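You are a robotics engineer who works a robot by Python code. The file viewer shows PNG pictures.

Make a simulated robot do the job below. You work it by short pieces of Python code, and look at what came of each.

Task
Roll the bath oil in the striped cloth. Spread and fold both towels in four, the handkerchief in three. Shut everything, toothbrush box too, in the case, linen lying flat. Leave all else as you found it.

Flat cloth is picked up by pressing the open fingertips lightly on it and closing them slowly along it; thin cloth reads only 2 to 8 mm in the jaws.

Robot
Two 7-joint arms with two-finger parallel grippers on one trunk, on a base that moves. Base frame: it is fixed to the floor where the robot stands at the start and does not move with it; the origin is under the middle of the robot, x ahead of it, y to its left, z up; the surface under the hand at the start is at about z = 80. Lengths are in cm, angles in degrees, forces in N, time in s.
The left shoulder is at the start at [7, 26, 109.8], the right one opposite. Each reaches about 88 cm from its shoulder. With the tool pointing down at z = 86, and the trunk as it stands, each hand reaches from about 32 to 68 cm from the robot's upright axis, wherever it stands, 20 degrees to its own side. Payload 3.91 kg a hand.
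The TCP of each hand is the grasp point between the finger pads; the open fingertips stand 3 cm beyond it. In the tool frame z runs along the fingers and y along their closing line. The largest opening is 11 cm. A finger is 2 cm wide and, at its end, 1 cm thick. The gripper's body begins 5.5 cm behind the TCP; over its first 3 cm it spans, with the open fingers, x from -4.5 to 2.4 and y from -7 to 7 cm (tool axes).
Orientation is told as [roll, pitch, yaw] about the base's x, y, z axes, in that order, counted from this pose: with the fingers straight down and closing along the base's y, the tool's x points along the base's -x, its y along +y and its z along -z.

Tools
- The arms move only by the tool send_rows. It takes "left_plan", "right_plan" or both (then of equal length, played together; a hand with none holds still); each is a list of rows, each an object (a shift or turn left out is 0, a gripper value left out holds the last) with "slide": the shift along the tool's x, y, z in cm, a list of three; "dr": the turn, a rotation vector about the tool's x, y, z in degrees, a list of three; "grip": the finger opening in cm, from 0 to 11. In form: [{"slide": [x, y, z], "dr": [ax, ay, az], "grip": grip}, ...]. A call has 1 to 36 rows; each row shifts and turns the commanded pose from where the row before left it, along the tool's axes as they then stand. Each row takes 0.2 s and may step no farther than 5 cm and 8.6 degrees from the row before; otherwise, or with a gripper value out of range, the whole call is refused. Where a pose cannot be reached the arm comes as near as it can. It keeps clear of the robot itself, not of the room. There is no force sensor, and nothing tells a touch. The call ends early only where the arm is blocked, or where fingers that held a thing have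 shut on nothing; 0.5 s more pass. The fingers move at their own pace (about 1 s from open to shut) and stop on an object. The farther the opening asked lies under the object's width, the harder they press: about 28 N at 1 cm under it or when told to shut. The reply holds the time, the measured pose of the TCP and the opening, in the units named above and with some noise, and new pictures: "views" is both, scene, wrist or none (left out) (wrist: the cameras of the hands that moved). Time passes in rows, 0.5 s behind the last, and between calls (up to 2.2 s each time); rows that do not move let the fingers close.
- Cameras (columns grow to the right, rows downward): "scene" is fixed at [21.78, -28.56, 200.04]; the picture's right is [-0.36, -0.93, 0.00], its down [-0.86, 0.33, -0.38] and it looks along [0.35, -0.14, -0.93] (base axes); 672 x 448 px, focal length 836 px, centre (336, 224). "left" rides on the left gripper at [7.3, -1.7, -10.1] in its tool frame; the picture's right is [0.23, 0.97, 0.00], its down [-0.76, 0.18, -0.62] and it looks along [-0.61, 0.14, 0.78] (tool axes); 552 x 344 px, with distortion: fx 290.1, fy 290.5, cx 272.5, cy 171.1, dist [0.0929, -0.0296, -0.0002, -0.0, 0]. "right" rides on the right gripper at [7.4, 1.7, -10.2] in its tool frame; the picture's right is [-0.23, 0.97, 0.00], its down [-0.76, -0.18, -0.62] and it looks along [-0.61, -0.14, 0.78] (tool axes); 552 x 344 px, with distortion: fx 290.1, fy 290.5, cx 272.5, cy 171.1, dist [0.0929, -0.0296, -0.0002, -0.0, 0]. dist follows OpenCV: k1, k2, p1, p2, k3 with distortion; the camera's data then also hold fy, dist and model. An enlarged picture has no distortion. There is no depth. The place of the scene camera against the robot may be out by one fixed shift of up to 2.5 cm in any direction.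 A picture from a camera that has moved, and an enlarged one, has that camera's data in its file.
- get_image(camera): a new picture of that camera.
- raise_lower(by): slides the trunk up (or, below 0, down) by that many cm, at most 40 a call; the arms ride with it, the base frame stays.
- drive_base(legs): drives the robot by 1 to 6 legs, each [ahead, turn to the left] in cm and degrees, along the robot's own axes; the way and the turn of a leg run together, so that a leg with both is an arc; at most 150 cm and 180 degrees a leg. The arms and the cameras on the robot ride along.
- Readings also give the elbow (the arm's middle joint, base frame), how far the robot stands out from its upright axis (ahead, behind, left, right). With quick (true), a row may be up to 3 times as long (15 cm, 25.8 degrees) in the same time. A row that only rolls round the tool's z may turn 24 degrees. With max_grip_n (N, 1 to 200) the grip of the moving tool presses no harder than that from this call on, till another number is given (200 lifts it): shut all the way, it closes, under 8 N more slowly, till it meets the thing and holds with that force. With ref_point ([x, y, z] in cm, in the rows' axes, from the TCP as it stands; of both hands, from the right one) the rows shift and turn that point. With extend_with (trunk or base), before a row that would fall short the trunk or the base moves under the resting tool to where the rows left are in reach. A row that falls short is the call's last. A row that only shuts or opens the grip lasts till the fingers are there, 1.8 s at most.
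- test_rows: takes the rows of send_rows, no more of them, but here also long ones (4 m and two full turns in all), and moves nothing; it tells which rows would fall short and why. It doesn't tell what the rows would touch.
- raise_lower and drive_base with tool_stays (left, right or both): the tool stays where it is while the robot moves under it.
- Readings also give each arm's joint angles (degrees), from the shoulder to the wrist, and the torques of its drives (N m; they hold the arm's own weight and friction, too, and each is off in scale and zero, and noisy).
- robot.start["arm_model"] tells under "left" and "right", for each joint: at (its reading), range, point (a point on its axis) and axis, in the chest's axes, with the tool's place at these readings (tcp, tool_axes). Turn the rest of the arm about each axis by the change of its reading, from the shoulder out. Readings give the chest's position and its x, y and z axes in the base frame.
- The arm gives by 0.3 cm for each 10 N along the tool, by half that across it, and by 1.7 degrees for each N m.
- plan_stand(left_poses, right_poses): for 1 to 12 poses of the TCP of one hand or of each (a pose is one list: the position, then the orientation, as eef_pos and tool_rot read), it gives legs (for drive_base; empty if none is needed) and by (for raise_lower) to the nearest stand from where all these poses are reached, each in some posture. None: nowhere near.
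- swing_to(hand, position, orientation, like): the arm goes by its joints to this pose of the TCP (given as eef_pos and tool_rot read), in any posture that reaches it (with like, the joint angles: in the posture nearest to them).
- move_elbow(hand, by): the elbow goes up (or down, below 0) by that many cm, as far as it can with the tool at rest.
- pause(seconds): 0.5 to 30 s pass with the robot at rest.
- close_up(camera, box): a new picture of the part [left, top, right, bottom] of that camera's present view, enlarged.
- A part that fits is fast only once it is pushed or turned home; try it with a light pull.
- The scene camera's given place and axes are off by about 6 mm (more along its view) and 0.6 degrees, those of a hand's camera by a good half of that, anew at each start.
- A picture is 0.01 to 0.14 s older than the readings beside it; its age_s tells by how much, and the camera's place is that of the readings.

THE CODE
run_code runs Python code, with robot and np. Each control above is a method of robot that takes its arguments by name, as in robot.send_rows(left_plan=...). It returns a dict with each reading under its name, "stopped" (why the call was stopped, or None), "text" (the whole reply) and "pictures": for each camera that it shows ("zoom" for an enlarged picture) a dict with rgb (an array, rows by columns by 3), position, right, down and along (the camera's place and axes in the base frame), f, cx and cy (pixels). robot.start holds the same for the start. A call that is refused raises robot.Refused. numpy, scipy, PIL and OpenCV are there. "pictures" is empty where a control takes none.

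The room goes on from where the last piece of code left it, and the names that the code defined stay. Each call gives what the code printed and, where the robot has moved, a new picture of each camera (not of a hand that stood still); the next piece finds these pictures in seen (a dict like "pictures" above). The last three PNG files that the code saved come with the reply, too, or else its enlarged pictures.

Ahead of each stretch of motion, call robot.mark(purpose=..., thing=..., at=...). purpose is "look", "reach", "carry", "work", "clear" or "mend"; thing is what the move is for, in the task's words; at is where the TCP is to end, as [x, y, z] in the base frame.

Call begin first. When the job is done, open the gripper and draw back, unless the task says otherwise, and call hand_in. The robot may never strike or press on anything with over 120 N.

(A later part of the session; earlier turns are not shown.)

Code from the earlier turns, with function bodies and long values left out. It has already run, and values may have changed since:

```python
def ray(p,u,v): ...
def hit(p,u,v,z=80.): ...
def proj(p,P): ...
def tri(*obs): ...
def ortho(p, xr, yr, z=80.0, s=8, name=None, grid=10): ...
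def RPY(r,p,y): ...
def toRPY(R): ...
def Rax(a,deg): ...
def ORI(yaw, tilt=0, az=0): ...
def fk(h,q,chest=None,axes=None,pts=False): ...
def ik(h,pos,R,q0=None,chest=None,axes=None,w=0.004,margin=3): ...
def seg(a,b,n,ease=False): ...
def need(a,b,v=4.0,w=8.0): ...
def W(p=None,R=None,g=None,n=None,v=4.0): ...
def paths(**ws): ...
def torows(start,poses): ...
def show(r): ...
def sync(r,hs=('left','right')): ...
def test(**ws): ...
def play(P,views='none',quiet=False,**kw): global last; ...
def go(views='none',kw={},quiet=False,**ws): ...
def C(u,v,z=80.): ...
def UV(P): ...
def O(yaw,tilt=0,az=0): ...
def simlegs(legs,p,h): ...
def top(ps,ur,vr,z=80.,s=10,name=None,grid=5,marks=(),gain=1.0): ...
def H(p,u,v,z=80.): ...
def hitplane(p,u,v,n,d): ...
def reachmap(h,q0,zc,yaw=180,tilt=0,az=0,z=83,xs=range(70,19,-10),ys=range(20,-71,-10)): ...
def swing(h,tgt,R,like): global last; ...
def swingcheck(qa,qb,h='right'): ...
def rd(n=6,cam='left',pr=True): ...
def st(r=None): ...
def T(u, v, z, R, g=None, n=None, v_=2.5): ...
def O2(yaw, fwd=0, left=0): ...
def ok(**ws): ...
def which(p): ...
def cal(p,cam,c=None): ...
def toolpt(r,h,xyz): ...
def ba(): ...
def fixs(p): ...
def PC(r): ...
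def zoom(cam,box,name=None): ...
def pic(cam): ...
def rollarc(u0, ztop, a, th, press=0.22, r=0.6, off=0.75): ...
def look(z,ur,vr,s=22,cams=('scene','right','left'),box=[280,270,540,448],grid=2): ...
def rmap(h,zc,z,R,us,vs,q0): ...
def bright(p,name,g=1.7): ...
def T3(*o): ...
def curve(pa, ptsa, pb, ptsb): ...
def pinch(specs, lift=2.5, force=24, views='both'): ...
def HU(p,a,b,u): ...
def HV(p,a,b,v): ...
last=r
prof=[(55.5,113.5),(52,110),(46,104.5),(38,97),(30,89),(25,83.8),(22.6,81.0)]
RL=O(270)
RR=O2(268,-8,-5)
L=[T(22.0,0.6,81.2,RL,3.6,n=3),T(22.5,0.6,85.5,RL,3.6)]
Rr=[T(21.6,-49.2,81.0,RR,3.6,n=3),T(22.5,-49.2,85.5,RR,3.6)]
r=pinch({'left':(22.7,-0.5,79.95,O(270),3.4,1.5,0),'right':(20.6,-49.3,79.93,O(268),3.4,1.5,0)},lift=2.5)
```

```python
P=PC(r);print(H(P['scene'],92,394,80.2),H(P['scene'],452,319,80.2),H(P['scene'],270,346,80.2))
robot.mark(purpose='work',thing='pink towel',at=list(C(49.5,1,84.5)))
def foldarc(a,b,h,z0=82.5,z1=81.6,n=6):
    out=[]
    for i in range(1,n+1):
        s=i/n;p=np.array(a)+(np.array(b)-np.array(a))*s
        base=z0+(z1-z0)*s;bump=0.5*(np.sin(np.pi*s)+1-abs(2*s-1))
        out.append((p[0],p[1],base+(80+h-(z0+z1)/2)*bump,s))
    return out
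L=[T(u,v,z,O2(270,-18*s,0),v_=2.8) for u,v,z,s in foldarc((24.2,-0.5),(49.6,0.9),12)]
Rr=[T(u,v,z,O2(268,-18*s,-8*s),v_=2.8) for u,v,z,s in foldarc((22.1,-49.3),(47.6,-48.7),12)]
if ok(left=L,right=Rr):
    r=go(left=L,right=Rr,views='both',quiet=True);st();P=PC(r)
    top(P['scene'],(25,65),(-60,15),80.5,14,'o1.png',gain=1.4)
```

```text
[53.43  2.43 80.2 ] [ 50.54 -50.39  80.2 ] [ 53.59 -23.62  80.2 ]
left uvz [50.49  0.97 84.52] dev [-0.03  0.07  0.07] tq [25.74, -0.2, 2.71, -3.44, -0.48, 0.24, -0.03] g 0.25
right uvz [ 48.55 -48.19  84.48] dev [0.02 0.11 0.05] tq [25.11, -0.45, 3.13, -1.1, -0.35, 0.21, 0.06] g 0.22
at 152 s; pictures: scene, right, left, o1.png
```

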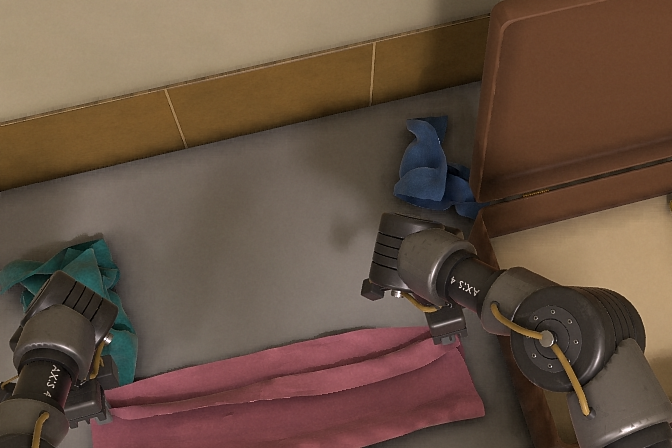

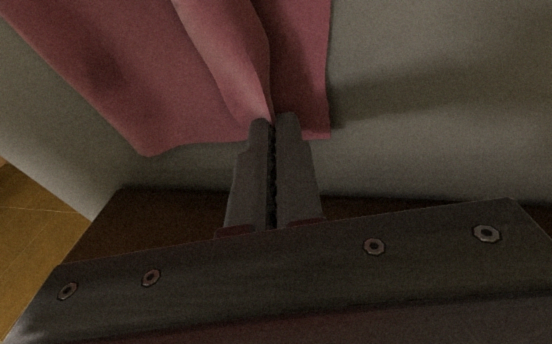

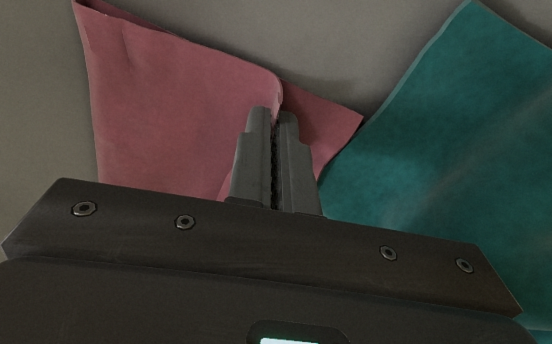

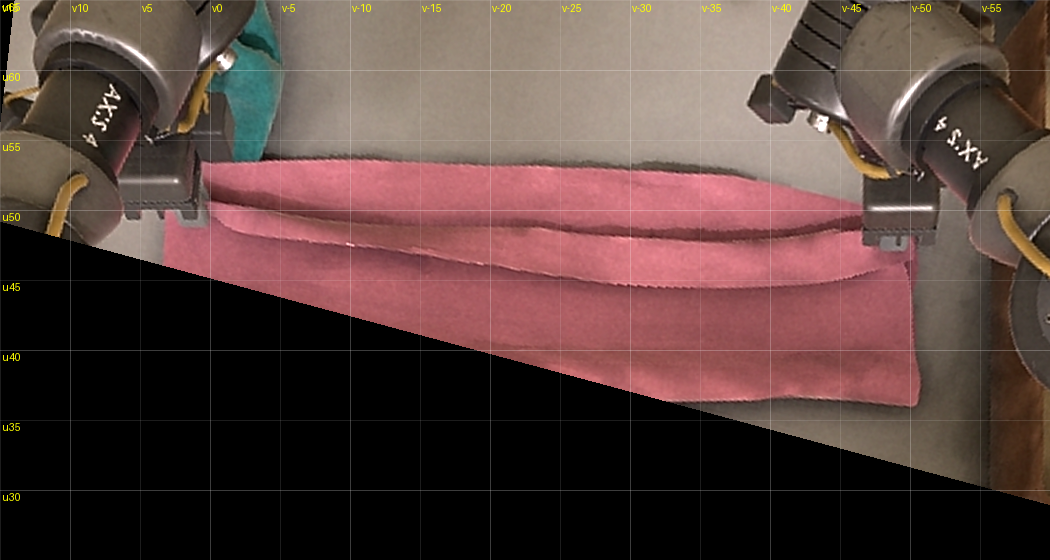

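```python
RL=O2(270,-18,0);RR=O2(268,-18,-8)
L=[T(50.6,0.9,81.6,RL,1.6,n=2),T(53.3,0.9,81.7,RL,2.6,n=2),T(54.6,0.9,82.6,RL,2.6),T(54,2,87,RL,3.4)]
Rr=[T(48.6,-48.7,81.6,RR,1.6,n=2),T(51.3,-48.7,81.6,RR,2.6,n=2),T(52.6,-48.7,82.4,RR,2.6),T(51.5,-48,87,RR,3.4)]
if ok(left=L,right=Rr):
    r=go(left=L,right=Rr,views='both',quiet=True);st();P=PC(r)
    top(pic('scene'),(25,65),(-60,15),80.5,14,'o1.png',gain=1.4)
```

```text
rows 7 left hand would fall short: row 3, 4, 5 (row 3: joint 3 at its end (1 is at the shoulder); short by 0.3 cm and 0.0 degrees; another posture of the arm reaches the last pose; with extend_with the robot looks for a place from which the rows are in reach)
right hand would fall short: row 4, 5 (row 4: joint 3 at its end (1 is at the shoulder); short by 1.1 cm and 0.0 degrees; another posture of the arm reaches the last pose; with extend_with the robot looks for a place from which the rows are in reach)
at 152 s; pictures: scene
```

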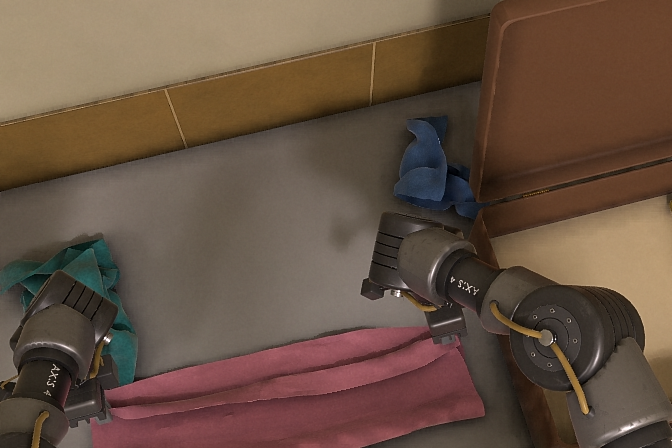

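```python
L=[T(50.6,0.9,81.5,O2(270,-14,0),1.6,n=2),T(53.3,0.9,81.4,O2(270,-4,0),2.6,n=2),T(54.6,0.9,82.4,O(270),2.6),T(53.5,2,87,O(270),3.4)]
Rr=[T(48.6,-48.7,81.4,O2(268,-14,-8),1.6,n=2),T(51.3,-48.7,81.2,O2(268,-4,-8),2.6,n=2),T(52.6,-48.7,82.2,O2(268,0,-8),2.6),T(51.5,-48,87,O2(268,0,-5),3.4)]
if ok(left=L,right=Rr):
    r=go(left=L,right=Rr,views='both',quiet=True);st();P=PC(r)
    top(pic('scene'),(25,65),(-60,15),80.5,14,'o1.png',gain=1.4)
```

```text
left uvz [53.47  2.04 90.04] dev [-0.03  0.04  0.04] tq [24.65, -0.66, 5.35, -2.4, -0.15, 0.12, -0.03] g 3.41
right uvz [ 51.59 -47.65  89.98] dev [ 0.09  0.09 -0.01] tq [25.73, -0.82, 6.04, -0.83, -0.19, 0.01, -0.04] g 3.44
at 154 s; pictures: scene, right, left, o1.png
```

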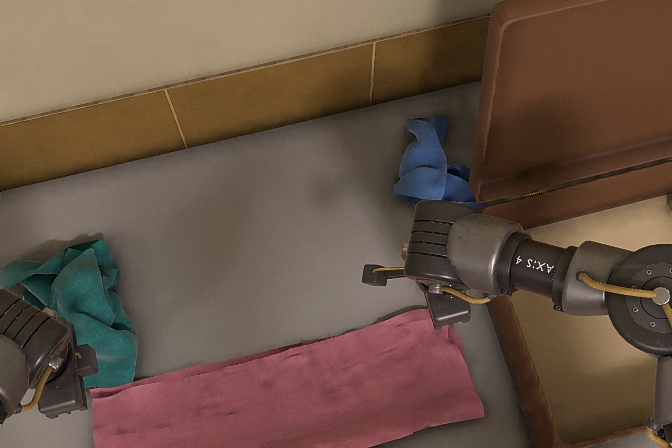

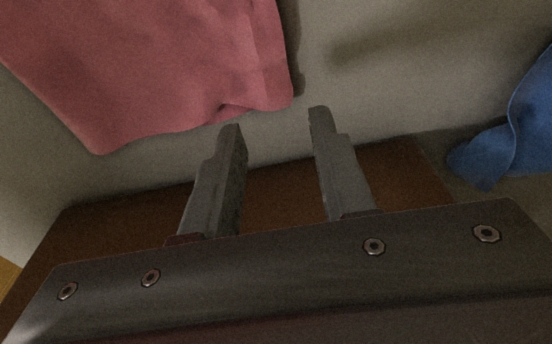

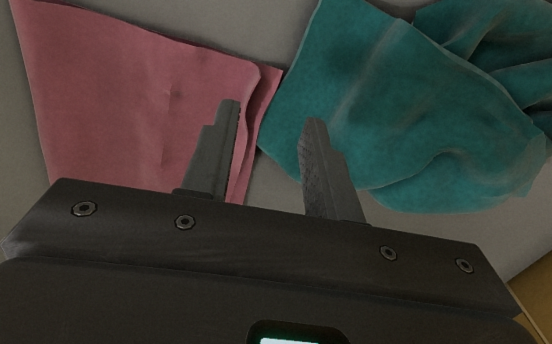

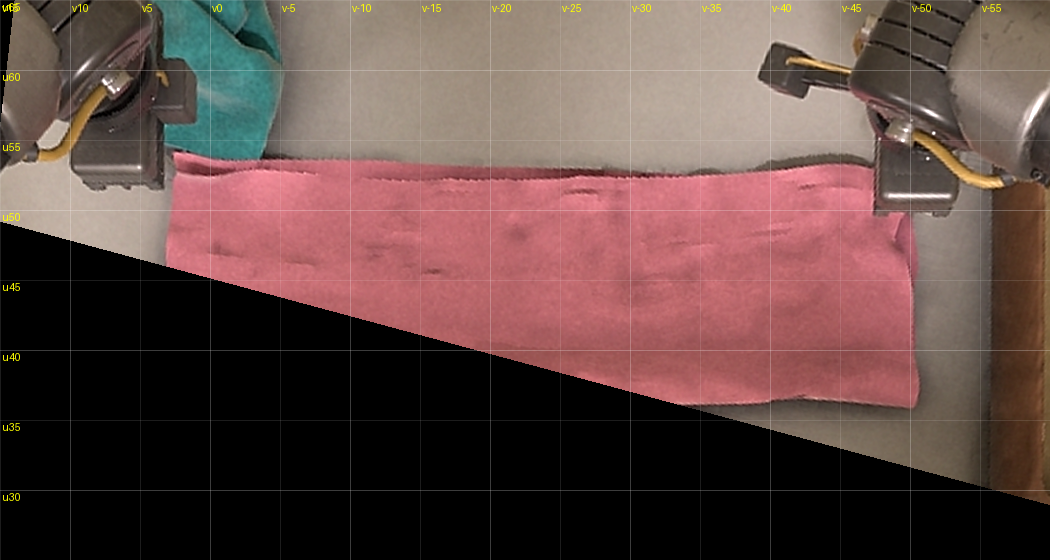

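```python
zr=zoom('right',[60,0,330,168]);bright(zr,'z1.png',1.8)
top(pic('right'),(32,58),(-58,-36),80.4,30,'o2.png',gain=1.8,grid=2)
top(pic('left'),(32,58),(-14,8),80.4,30,'o3.png',gain=1.6,grid=2)
```

```text
at 154 s; pictures: z1.png, o2.png, o3.png
```

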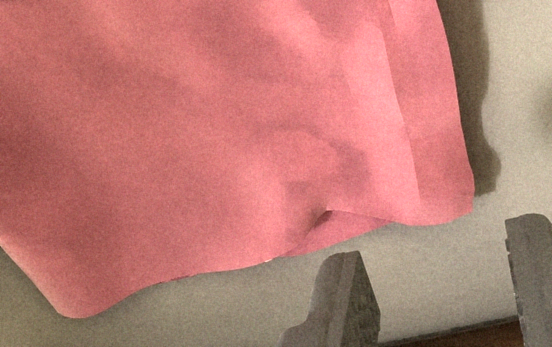

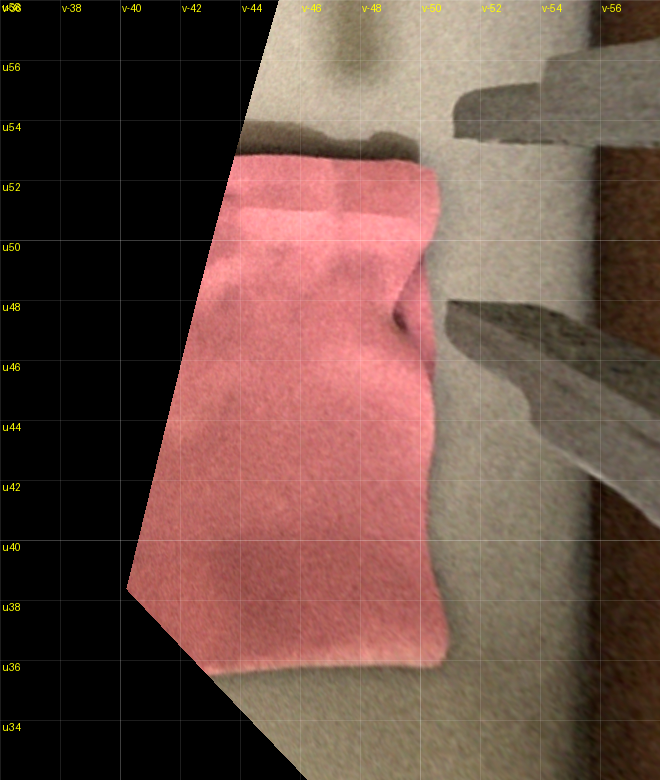

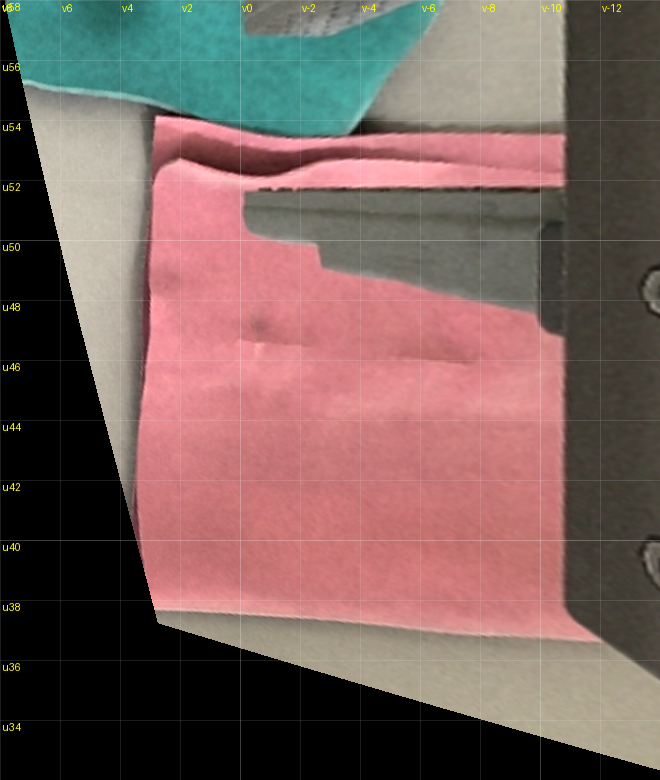

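```python
robot.mark(purpose='reach',thing='pink towel',at=list(C(44.6,-23.6,83)))
L=[T(52,6,92,O(250),4),T(50,10,95,O(225),4)]
Rr=[T(47,-35,87,O(222),5),T(44.6,-23.6,83.5,O(179),5)]
if ok(left=L,right=Rr):
    r=go(left=L,right=Rr,views='both',quiet=True);P=PC(r)
    top(P['right'],(25,55),(-45,-5),80.3,18,'o1.png',gain=1.6,grid=2)
    robot.mark(purpose='work',thing='pink towel',at=list(C(44.6,-23.6,90)))
    r=pinch({'right':(44.6,-23.6,79.9,O(179),5.0,0,0)},lift=6,force=28)
```

```text
left uvz [49.93 10.07 98.05] dev [-0.07  0.07  0.05] tq [22.23, -3.16, 6.36, -2.42, 0.0, -0.04, -0.01] g 4.0
right uvz [ 44.63 -23.54  83.15] dev [0.03 0.06 0.25] tq [19.5, -2.54, 4.68, 0.19, 0.27, -0.11, -0.03] g 5.02
left uvz [49.96 10.12 98.  ] dev [-0.04  0.12  0.  ] tq [22.93, -2.6, 6.38, -2.02, -0.12, 0.09, 0.04] g 4.0
right uvz [ 44.57 -23.48  88.86] dev [-0.03  0.12 -0.04] tq [23.87, 0.25, 6.94, -0.08, 0.02, 0.03, -0.03] g 0.28
at 168 s; pictures: scene, right, left, o1.png
```

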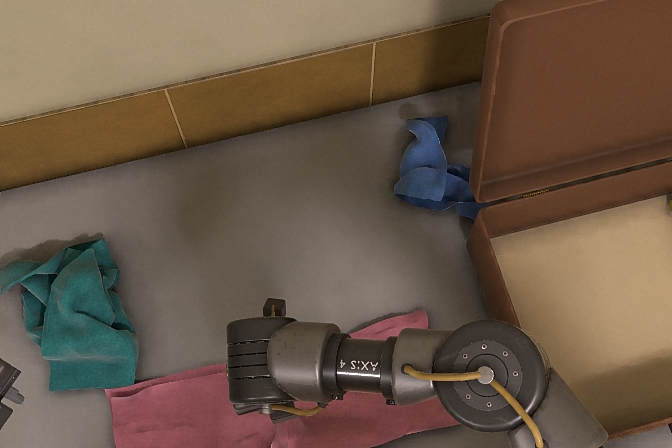

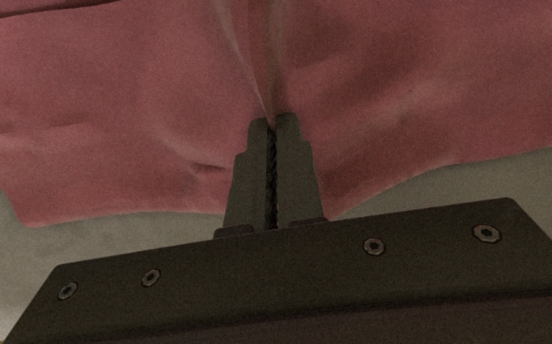

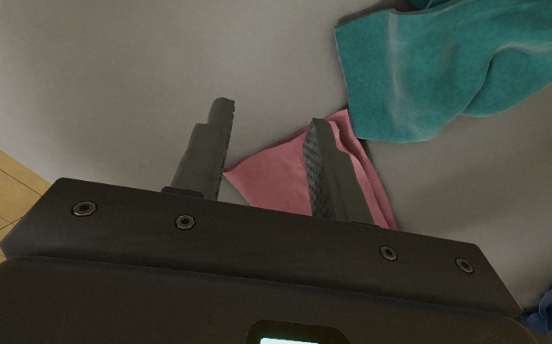

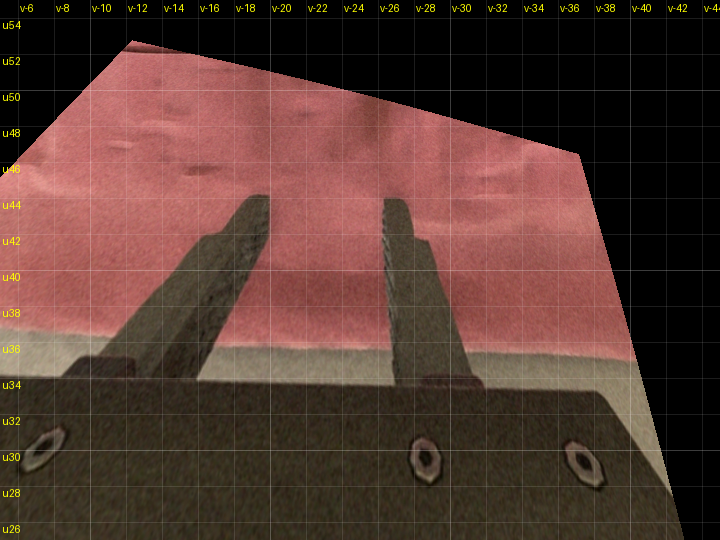

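```python
P=PC(r)
top(pic('scene'),(25,65),(-60,15),80.3,14,'o1.png',gain=1.4)
zl=zoom('left',[260,90,460,240]);bright(zl,'z1.png',1.6)
zr=zoom('right',[0,0,330,205]);bright(zr,'z2.png',1.8)
```

```text
at 168 s; pictures: o1.png, z1.png, z2.png
```

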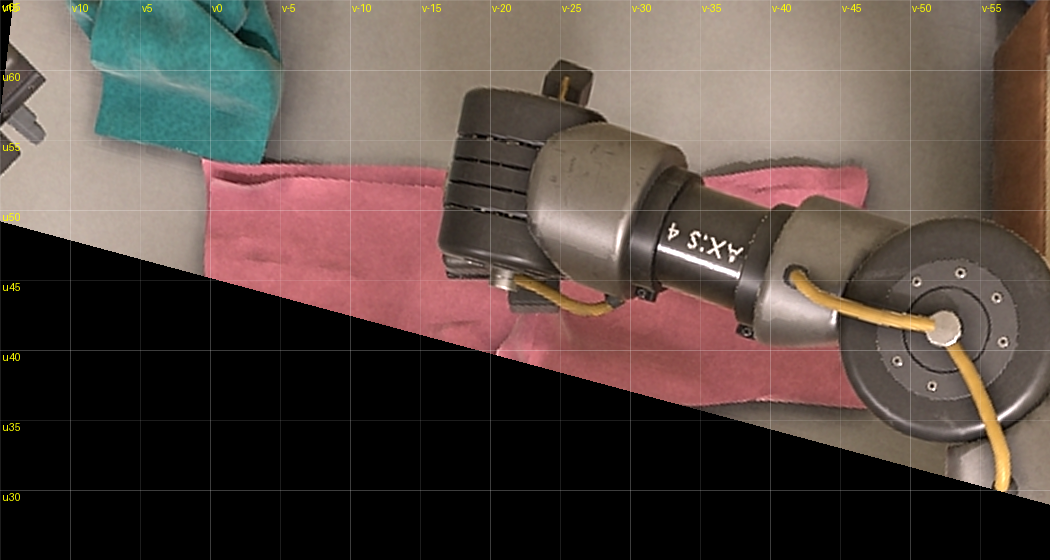

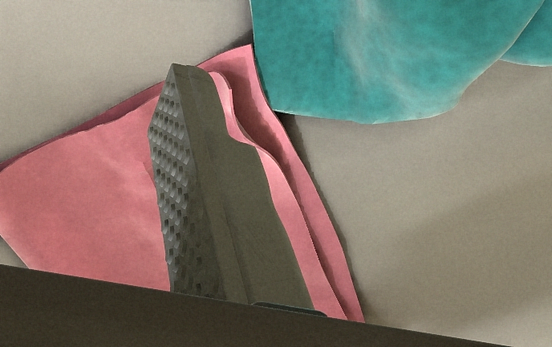

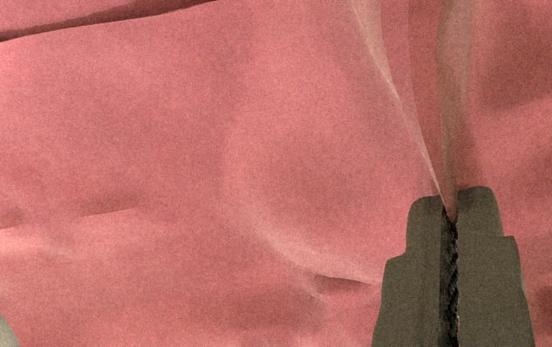

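```python
r=go(right=[T(44.6,-23.6,98,O(179),v_=2.5)],views='both',quiet=True);st()
zs=zoom('scene',[90,280,400,448]);bright(zs,'z1.png',1.5)
pl=pic('left');bright(pl,'z2.png',1.5)
```

```text
left uvz [50.01 10.07 97.98] dev [ 0.01  0.07 -0.02] tq [22.97, -2.48, 6.29, -2.27, -0.04, 0.04, 0.03] g 4.0
right uvz [ 44.55 -23.55 101.01] dev [-0.05  0.05  0.01] tq [22.39, 1.95, 6.23, -1.24, 0.14, -0.08, -0.07] g 0.28
at 170 s; pictures: scene, right, z1.png, z2.png
```

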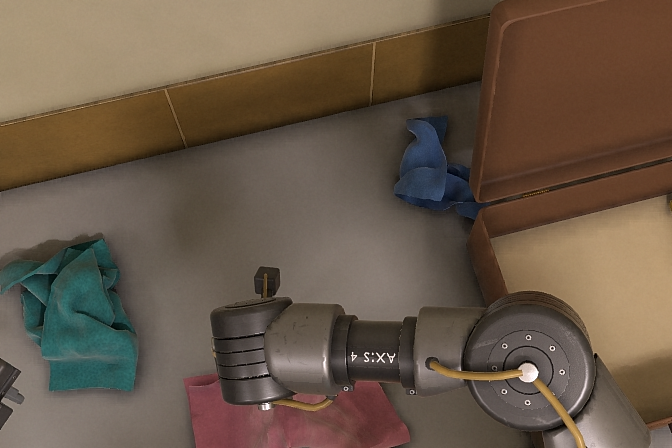

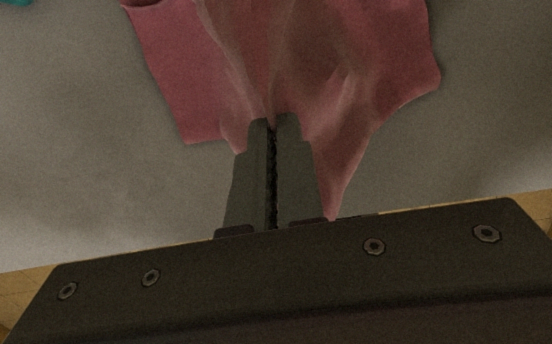

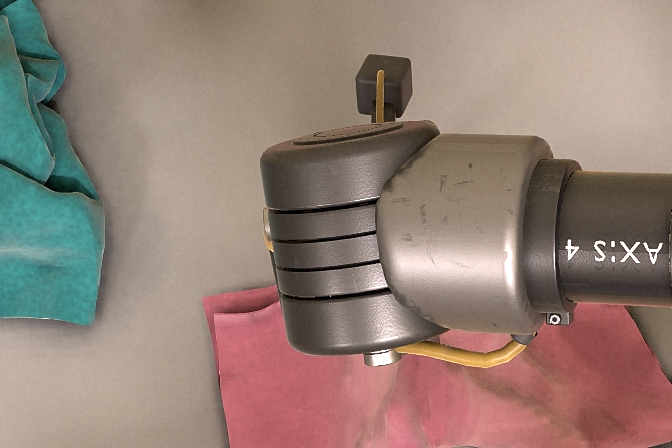

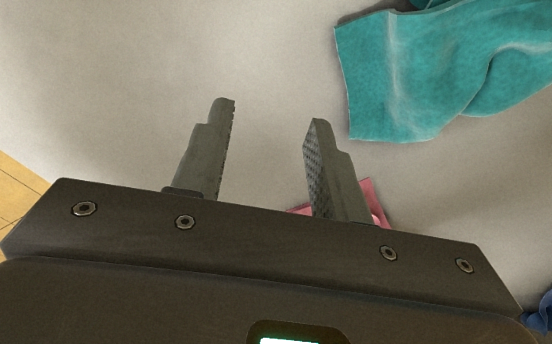

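```python
r=go(right=[T(45.5,-24.5,108.5,O(179),v_=2.2)],views='both',quiet=True);st()
zs=zoom('scene',[150,280,420,448]);bright(zs,'z1.png',1.5)
zr=zoom('right',[130,0,430,187]);bright(zr,'z2.png',1.7)
```

```text
left uvz [50.03 10.08 97.95] dev [ 0.03  0.08 -0.05] tq [23.3, -2.33, 6.18, -2.33, -0.06, 0.03, 0.02] g 4.0
right uvz [ 45.51 -24.41 111.45] dev [ 0.01  0.09 -0.05] tq [21.52, 4.67, 5.3, -3.21, 0.01, -0.06, -0.04] g 0.28
at 172 s; pictures: scene, right, z1.png, z2.png
```

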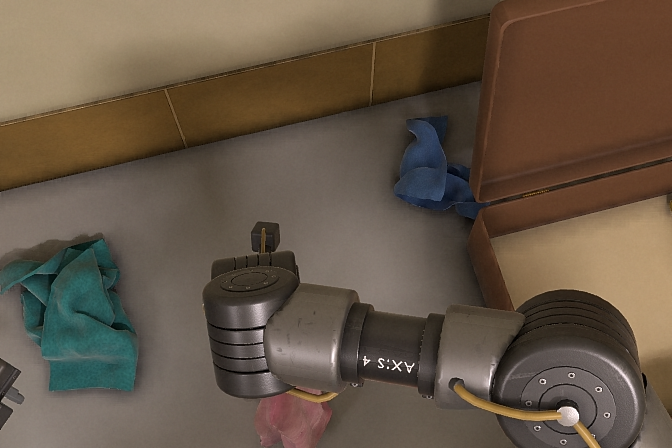

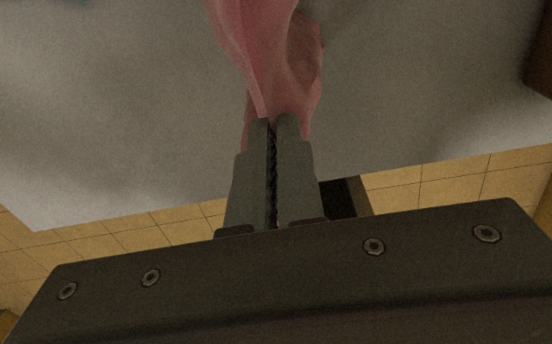

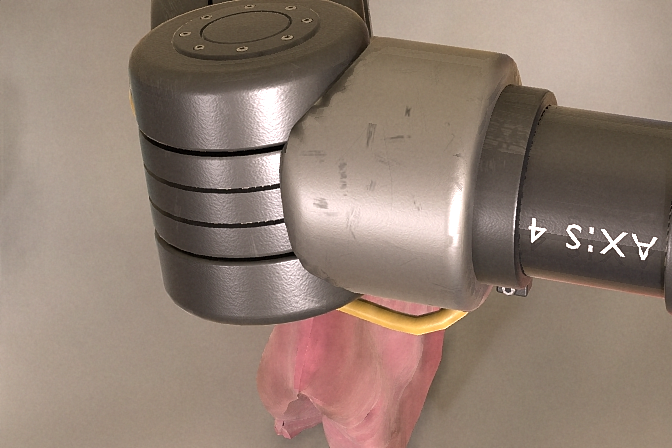

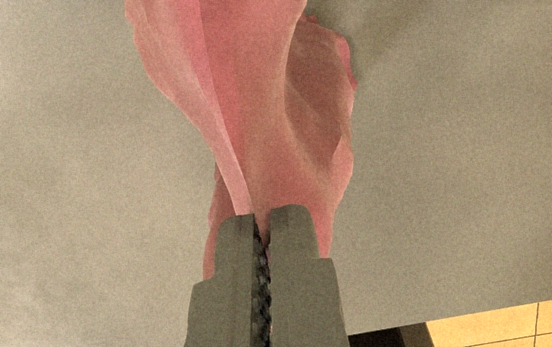

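```python
robot.mark(purpose='look',thing='pink towel',at=list(C(52,8,99)))
L=[W(C(53,8,99),O(258,40,-102))]
if ok(left=L):
    r=go(left=L,views='wrist',quiet=True);P=PC(r)
    zl=zoom('left',[120,0,430,200]);bright(zl,'z1.png',1.5)
```

```text
at 174 s; pictures: scene, left, z1.png
```

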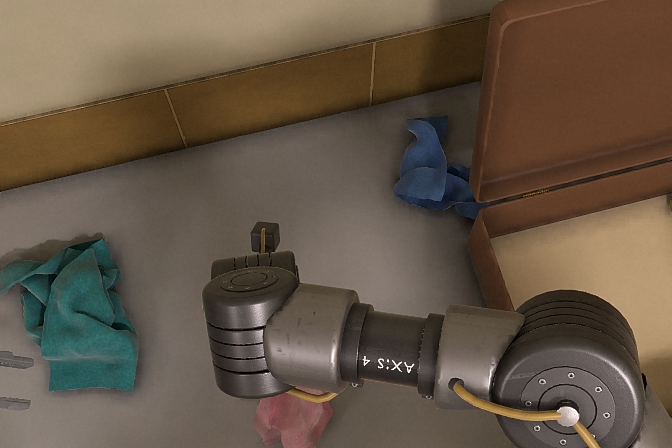

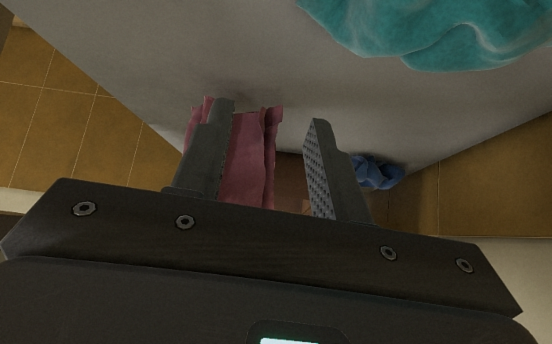

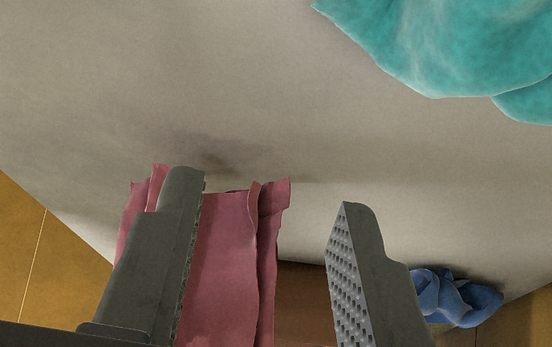

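```python
P=PC(r);print([HV(zl,*x,-24).tolist() for x in[(158,164),(290,177),(230,192),(255,182),(132,183)]])
robot.mark(purpose='carry',thing='pink towel',at=list(C(49.5,-84,85)))
R1=O2(179,6,0)
Rr=[T(48,-36,116,R1,v_=3.5),T(49.5,-50,120,R1,v_=3.5),T(49.5,-60.5,119,R1,v_=2.5),T(49.5,-61,113,R1,v_=2.5),T(49.5,-60.3,108,R1,v_=2)]
prof=[(-63,105.8),(-66,103.6),(-72,97.5),(-78,90.5),(-82.5,85),(-85,82.2)]
R2=[T(49.5,v,z,O2(179,8,15*i/5),v_=2.4) for i,(v,z) in enumerate(prof)]
print(ok(right=Rr+R2))
```

```text
[[38.6, -24.0, 81.4], [51.2, -24.0, 81.2], [45.9, -24.0, 83.4], [48.1, -24.0, 82.1], [36.5, -24.0, 83.7]]
True
at 175 s; pictures: scene
```

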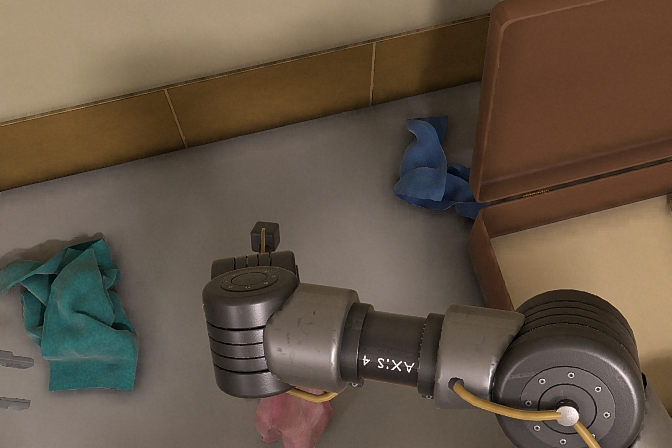

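```python
Rr=[T(48,-36,117,R1,v_=3.5),T(49.5,-50,121,R1,v_=3.5),T(49.5,-60.8,120,R1,v_=2.2),T(49.5,-61.2,114,R1,v_=2),T(49.5,-60.0,109,R1,v_=1.7)]
prof=[(-62.3,106.6),(-65.5,104.2),(-71.5,98),(-78,90.8),(-82.5,85.2),(-85,82.2)]
R2=[T(49.5,v,z,O2(179,8,15*i/5),v_=2.4) for i,(v,z) in enumerate(prof)]
if ok(right=Rr+R2):
    r=go(right=Rr+R2,views='both',quiet=True);st();P=PC(r)
    top(P['right'],(28,62),(-95,-55),81,18,'o1.png',gain=1.8,grid=2)
    zs=zoom('scene',[470,190,672,400]);bright(zs,'z1.png',1.5)
```

```text
left uvz [53.    8.09 99.02] dev [0.   0.09 0.02] tq [25.13, -1.44, 3.79, -3.45, -0.04, 0.69, 0.01] g 4.0
right uvz [ 49.05 -85.66  85.1 ] dev [-0.03  0.11  0.03] tq [20.66, -0.36, 4.68, -1.31, 0.54, 0.26, 0.06] g 0.28
at 185 s; pictures: scene, right, o1.png, z1.png
```

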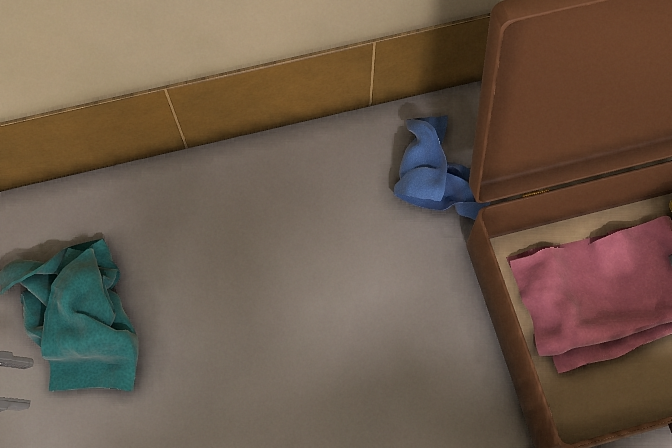

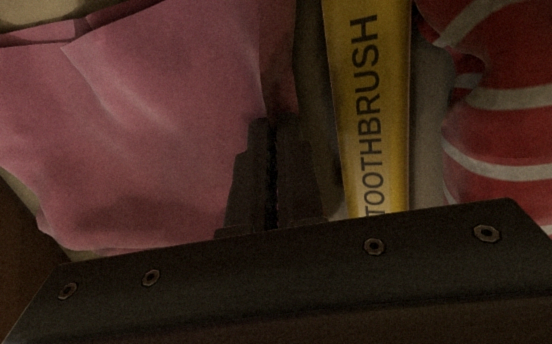

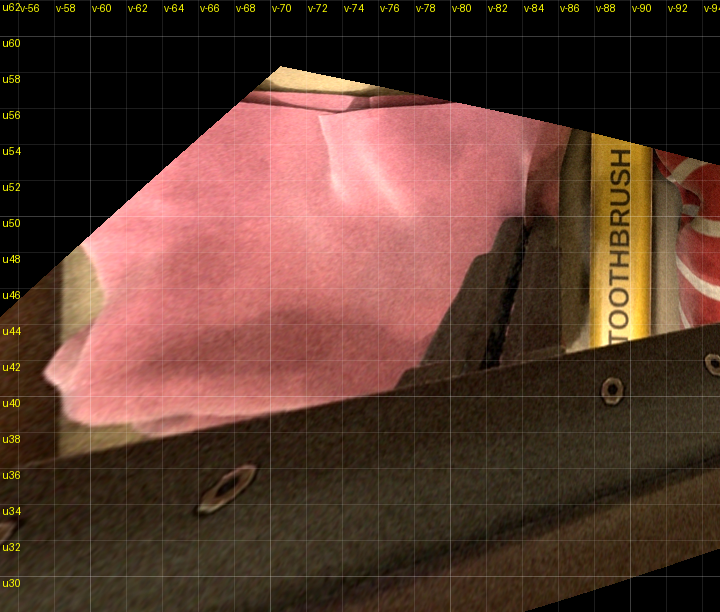

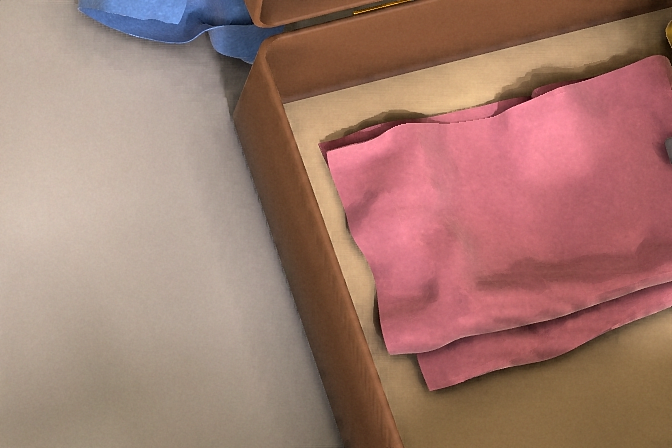

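```python
robot.mark(purpose='clear',thing='pink towel',at=list(C(45,-78,100)))
Rq=O2(179,8,15)
Rr=[T(49.5,-85,82.4,Rq,2.2,n=2),T(49.3,-85.5,86,Rq,2.4),T(47,-78,97,O2(179,10,5),4)]
if ok(right=Rr):
    r=go(right=Rr,views='both',quiet=True);st();P=PC(r)
    top(P['right'],(28,62),(-95,-55),81.3,18,'o1.png',gain=1.8,grid=2)
    zs=zoom('scene',[470,190,672,400]);top(zs,(28,62),(-95,-55),81.3,18,'o2.png',gain=1.5,grid=2)
```

```text
left uvz [53.02  8.08 99.01] dev [0.02 0.08 0.01] tq [25.17, -0.56, 3.87, -3.37, -0.04, 0.67, 0.04] g 4.0
right uvz [ 46.48 -78.17  99.98] dev [0.   0.08 0.04] tq [19.12, -6.14, 7.79, -0.84, 0.44, 0.02, 0.02] g 4.06
at 188 s; pictures: scene, right, o1.png, o2.png
```

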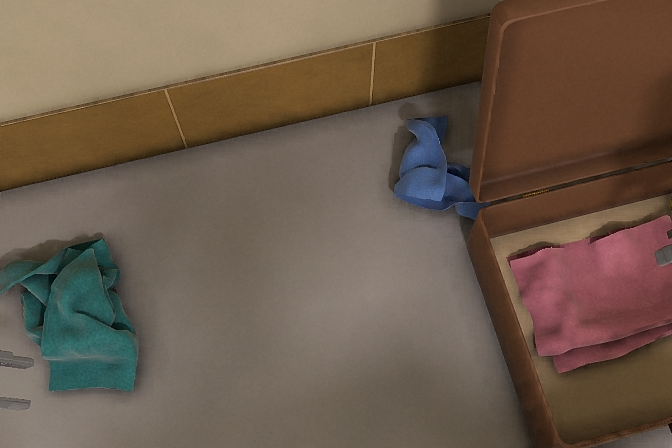

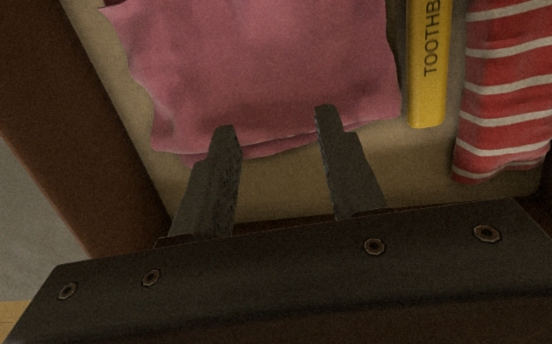

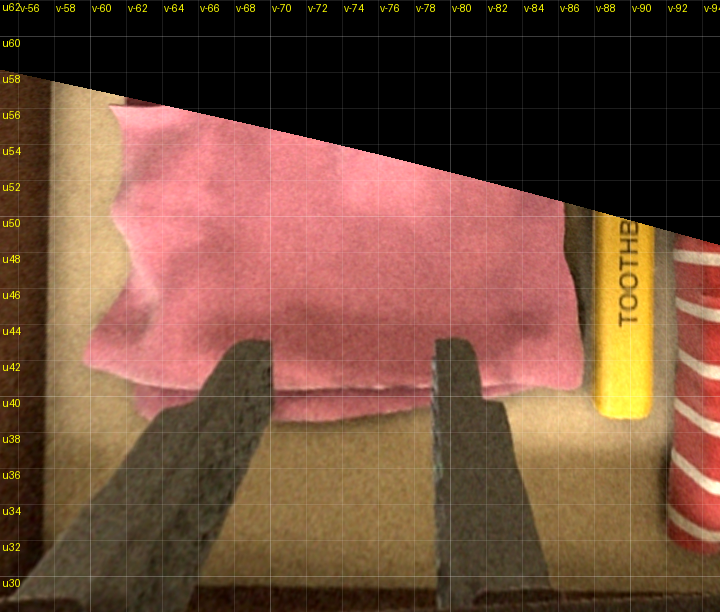

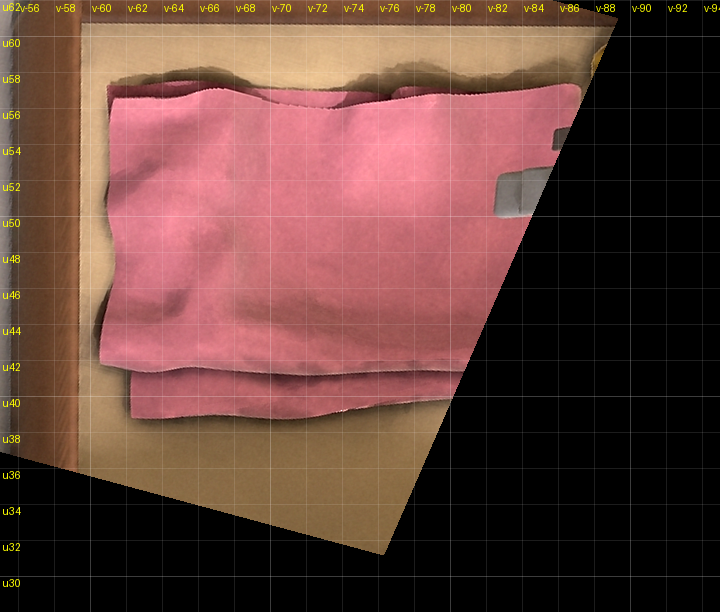

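```python
zt=zoom('scene',[0,225,170,400]);bright(zt,'z1.png',1.7)
top(zt,(50,80),(-9,17),81.5,34,'o2.png',gain=1.9,grid=2)
zt2=zoom('scene',[0,232,135,322]);bright(zt2,'z3.png',2.0)
```

```text
at 188 s; pictures: z1.png, o2.png, z3.png
```

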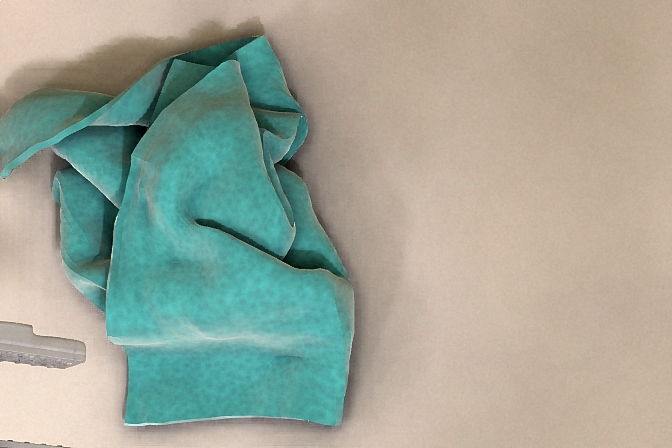

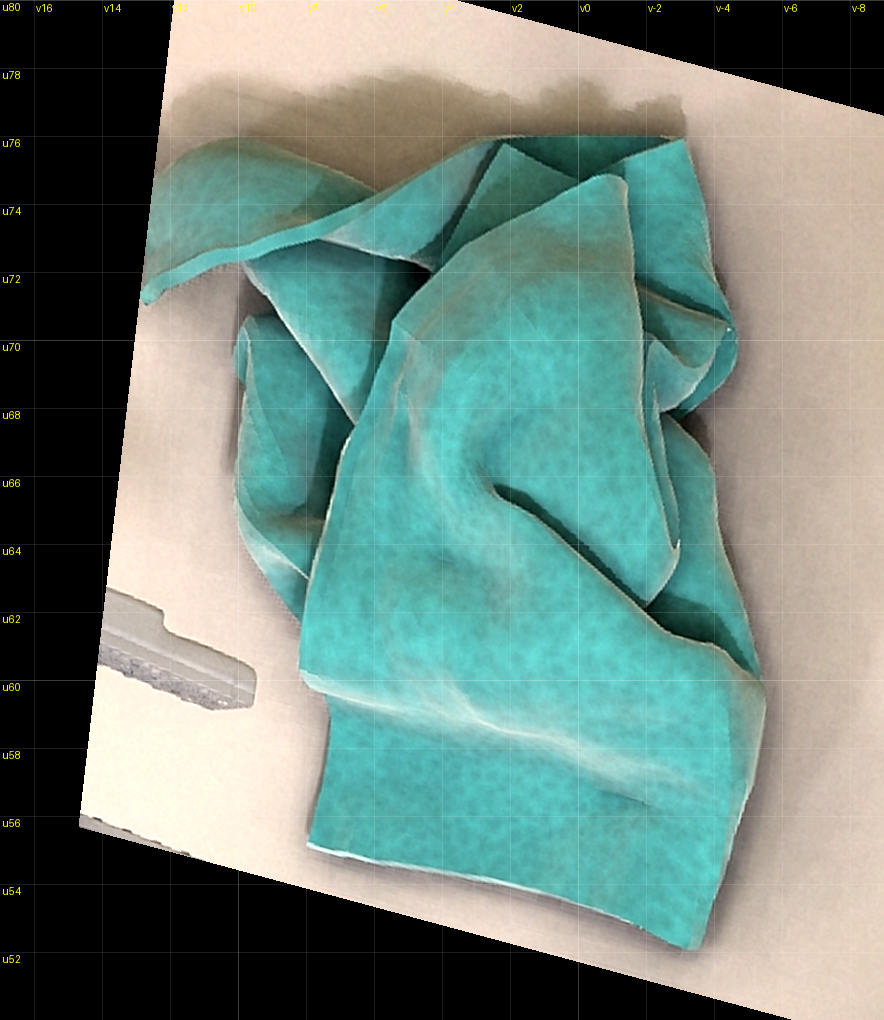

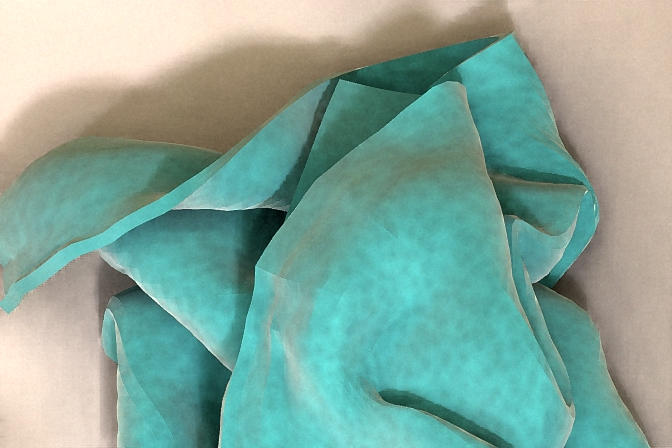

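```python
robot.mark(purpose='reach',thing='teal towel',at=list(C(64,6,100)))
L=[W(C(52,7,100),O2(225,15,-15),4),W(C(51,6,100),O2(190,22,0),4)]
Rr=[W(C(44,-55,100),O2(170,10,5),4),W(C(42,-30,98),O2(150,10,10),4)]
if ok(left=L,right=Rr):
    go(left=L,right=Rr,quiet=True)
    r=robot.drive_base(legs=[[13,0.3]]);last=r;sync(r);show(r)
    pl=pic('left');zl=zoom('left',[110,0,450,212]);bright(zl,'z1.png',1.7)
    top(pl,(50,80),(-9,19),82.5,30,'o2.png',gain=1.9,grid=2)
```

```text
left [63.52, -0.34, 100.15] [4.1, 21.9, -175.2] grip 4.0 dev [0. 0. 0.] 0.0 q [108.0, 46.9, -117.3, 102.2, -60.8, -8.9, -26.4] elb [40.0, 18.4, 130.9]
right [50.89, -35.19, 98.12] [-13.6, 3.7, 142.8] grip 4.06 dev [0. 0. 0.] 0.0 q [99.3, 7.0, -103.3, 101.8, -67.3, -4.2, 35.6] elb [42.4, -61.7, 129.2]
t 192.5 base [0.94, -29.66, -6.0] chest [0.57, -29.57, 123.7] stopped None
at 193 s; pictures: scene, right, left, z1.png, o2.png
```

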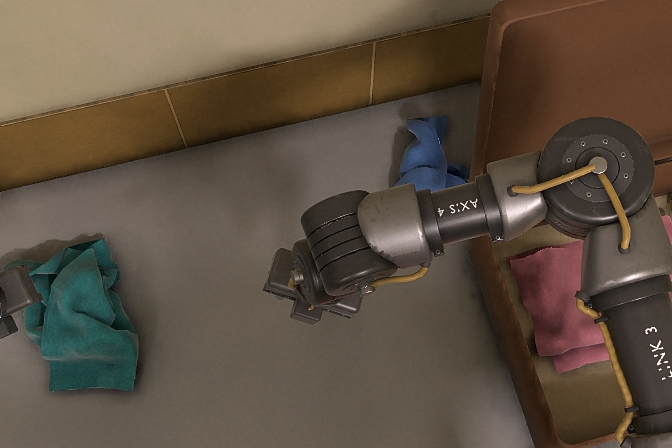

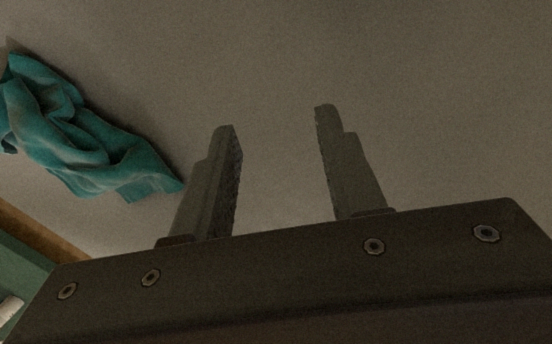

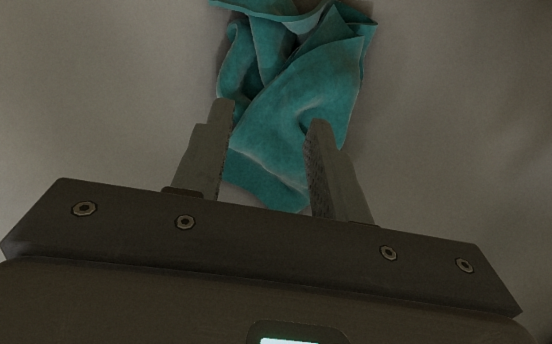

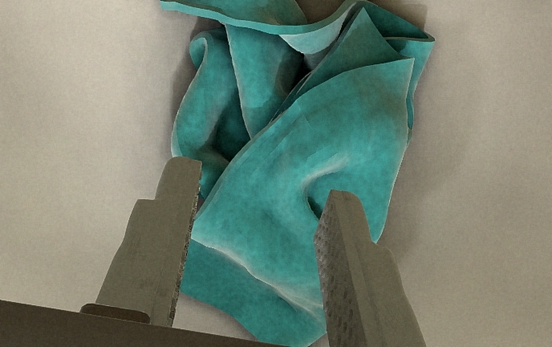

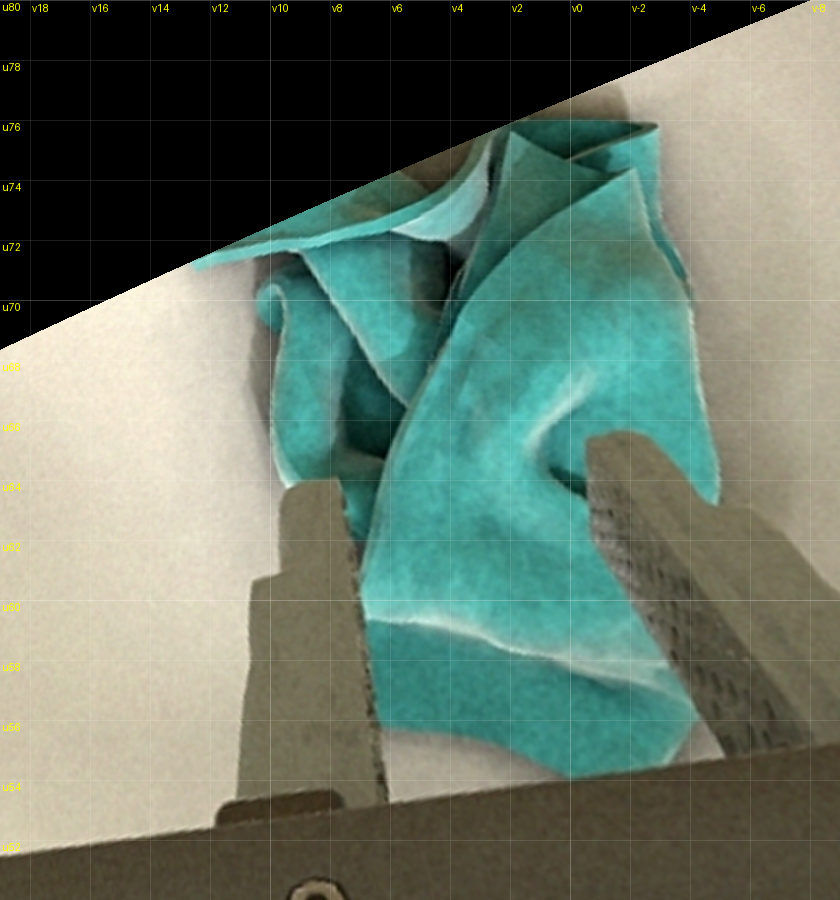

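```python
zl1=zoom('left',[265,0,400,84]);bright(zl1,'z1.png',2.0)
zr1=zoom('right',[0,30,200,210]);bright(zr1,'z2.png',2.2)
zl2=zoom('left',[195,0,330,84]);bright(zl2,'z3.png',2.0)
```

```text
at 193 s; pictures: z1.png, z2.png, z3.png
```

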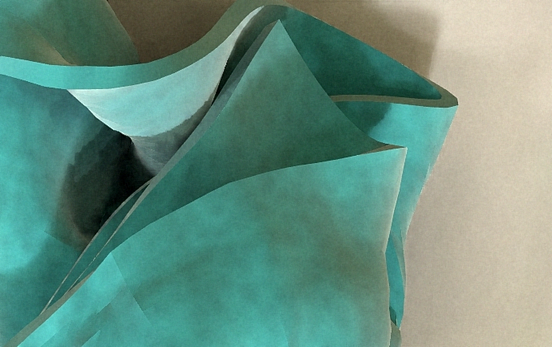

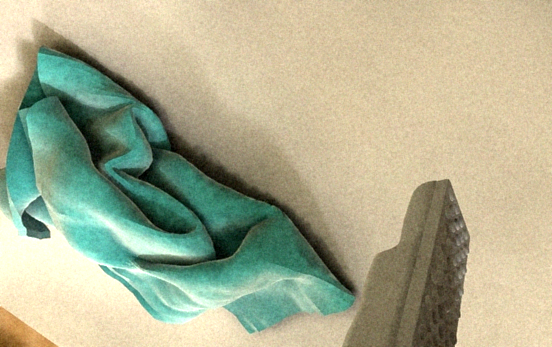

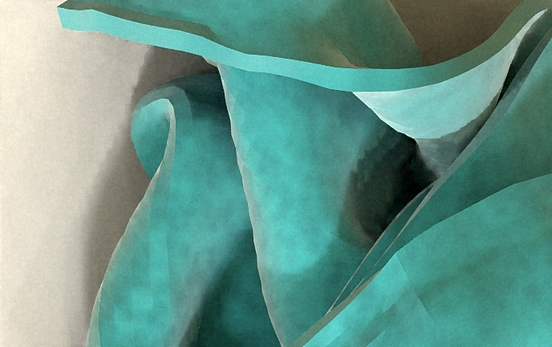

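```python
print('K3',T3((zt2,8,310),(zl2,62,27)),T3((zt2,3,303),(zl2,57,7)))
print('K1',T3((zt,124,424),(zr1,250,332)))
print('near right',T3((zt,341,426),(zr1,354,298)))
print('apex',T3((zt2,462,83),(zl1,404,148)),'K2',T3((zt2,341,80),(zl1,277,20)))
print('band');curve(zt2,[(50,262),(100,238),(150,214),(200,180)],zl2,[(62,20),(130,35),(200,45),(260,68),(330,78),(400,80),(450,66),(500,35)])
pr=pic('right');zr2=zoom('right',[70,150,200,215]);bright(zr2,'z1.png',2.4)
```

```text
K3 (array([71.07, 12.58, 81.69]), [0.08, 0.08]) (array([71.49, 12.84, 81.26]), [0.07, 0.07])
K1 (array([55.58,  8.33, 80.39]), [0.11, 0.11])
near right (array([52.43, -3.21, 80.14]), [0.16, 0.16])
apex (array([74.02, -1.78, 83.34]), [0.12, 0.12]) K2 (array([75.56,  1.94, 82.21]), [0.13, 0.13])
band
(50, 262) [71.29 10.59 83.83] [0.0, 0.0]
(100, 238) [71.61  9.07 83.91] [0.0, 0.0]
(150, 214) [71.8   7.45 84.3 ] [0.0, 0.0]
(200, 180) [72.31  5.8  84.68] [0.0, 0.0]
at 193 s; pictures: z1.png
```

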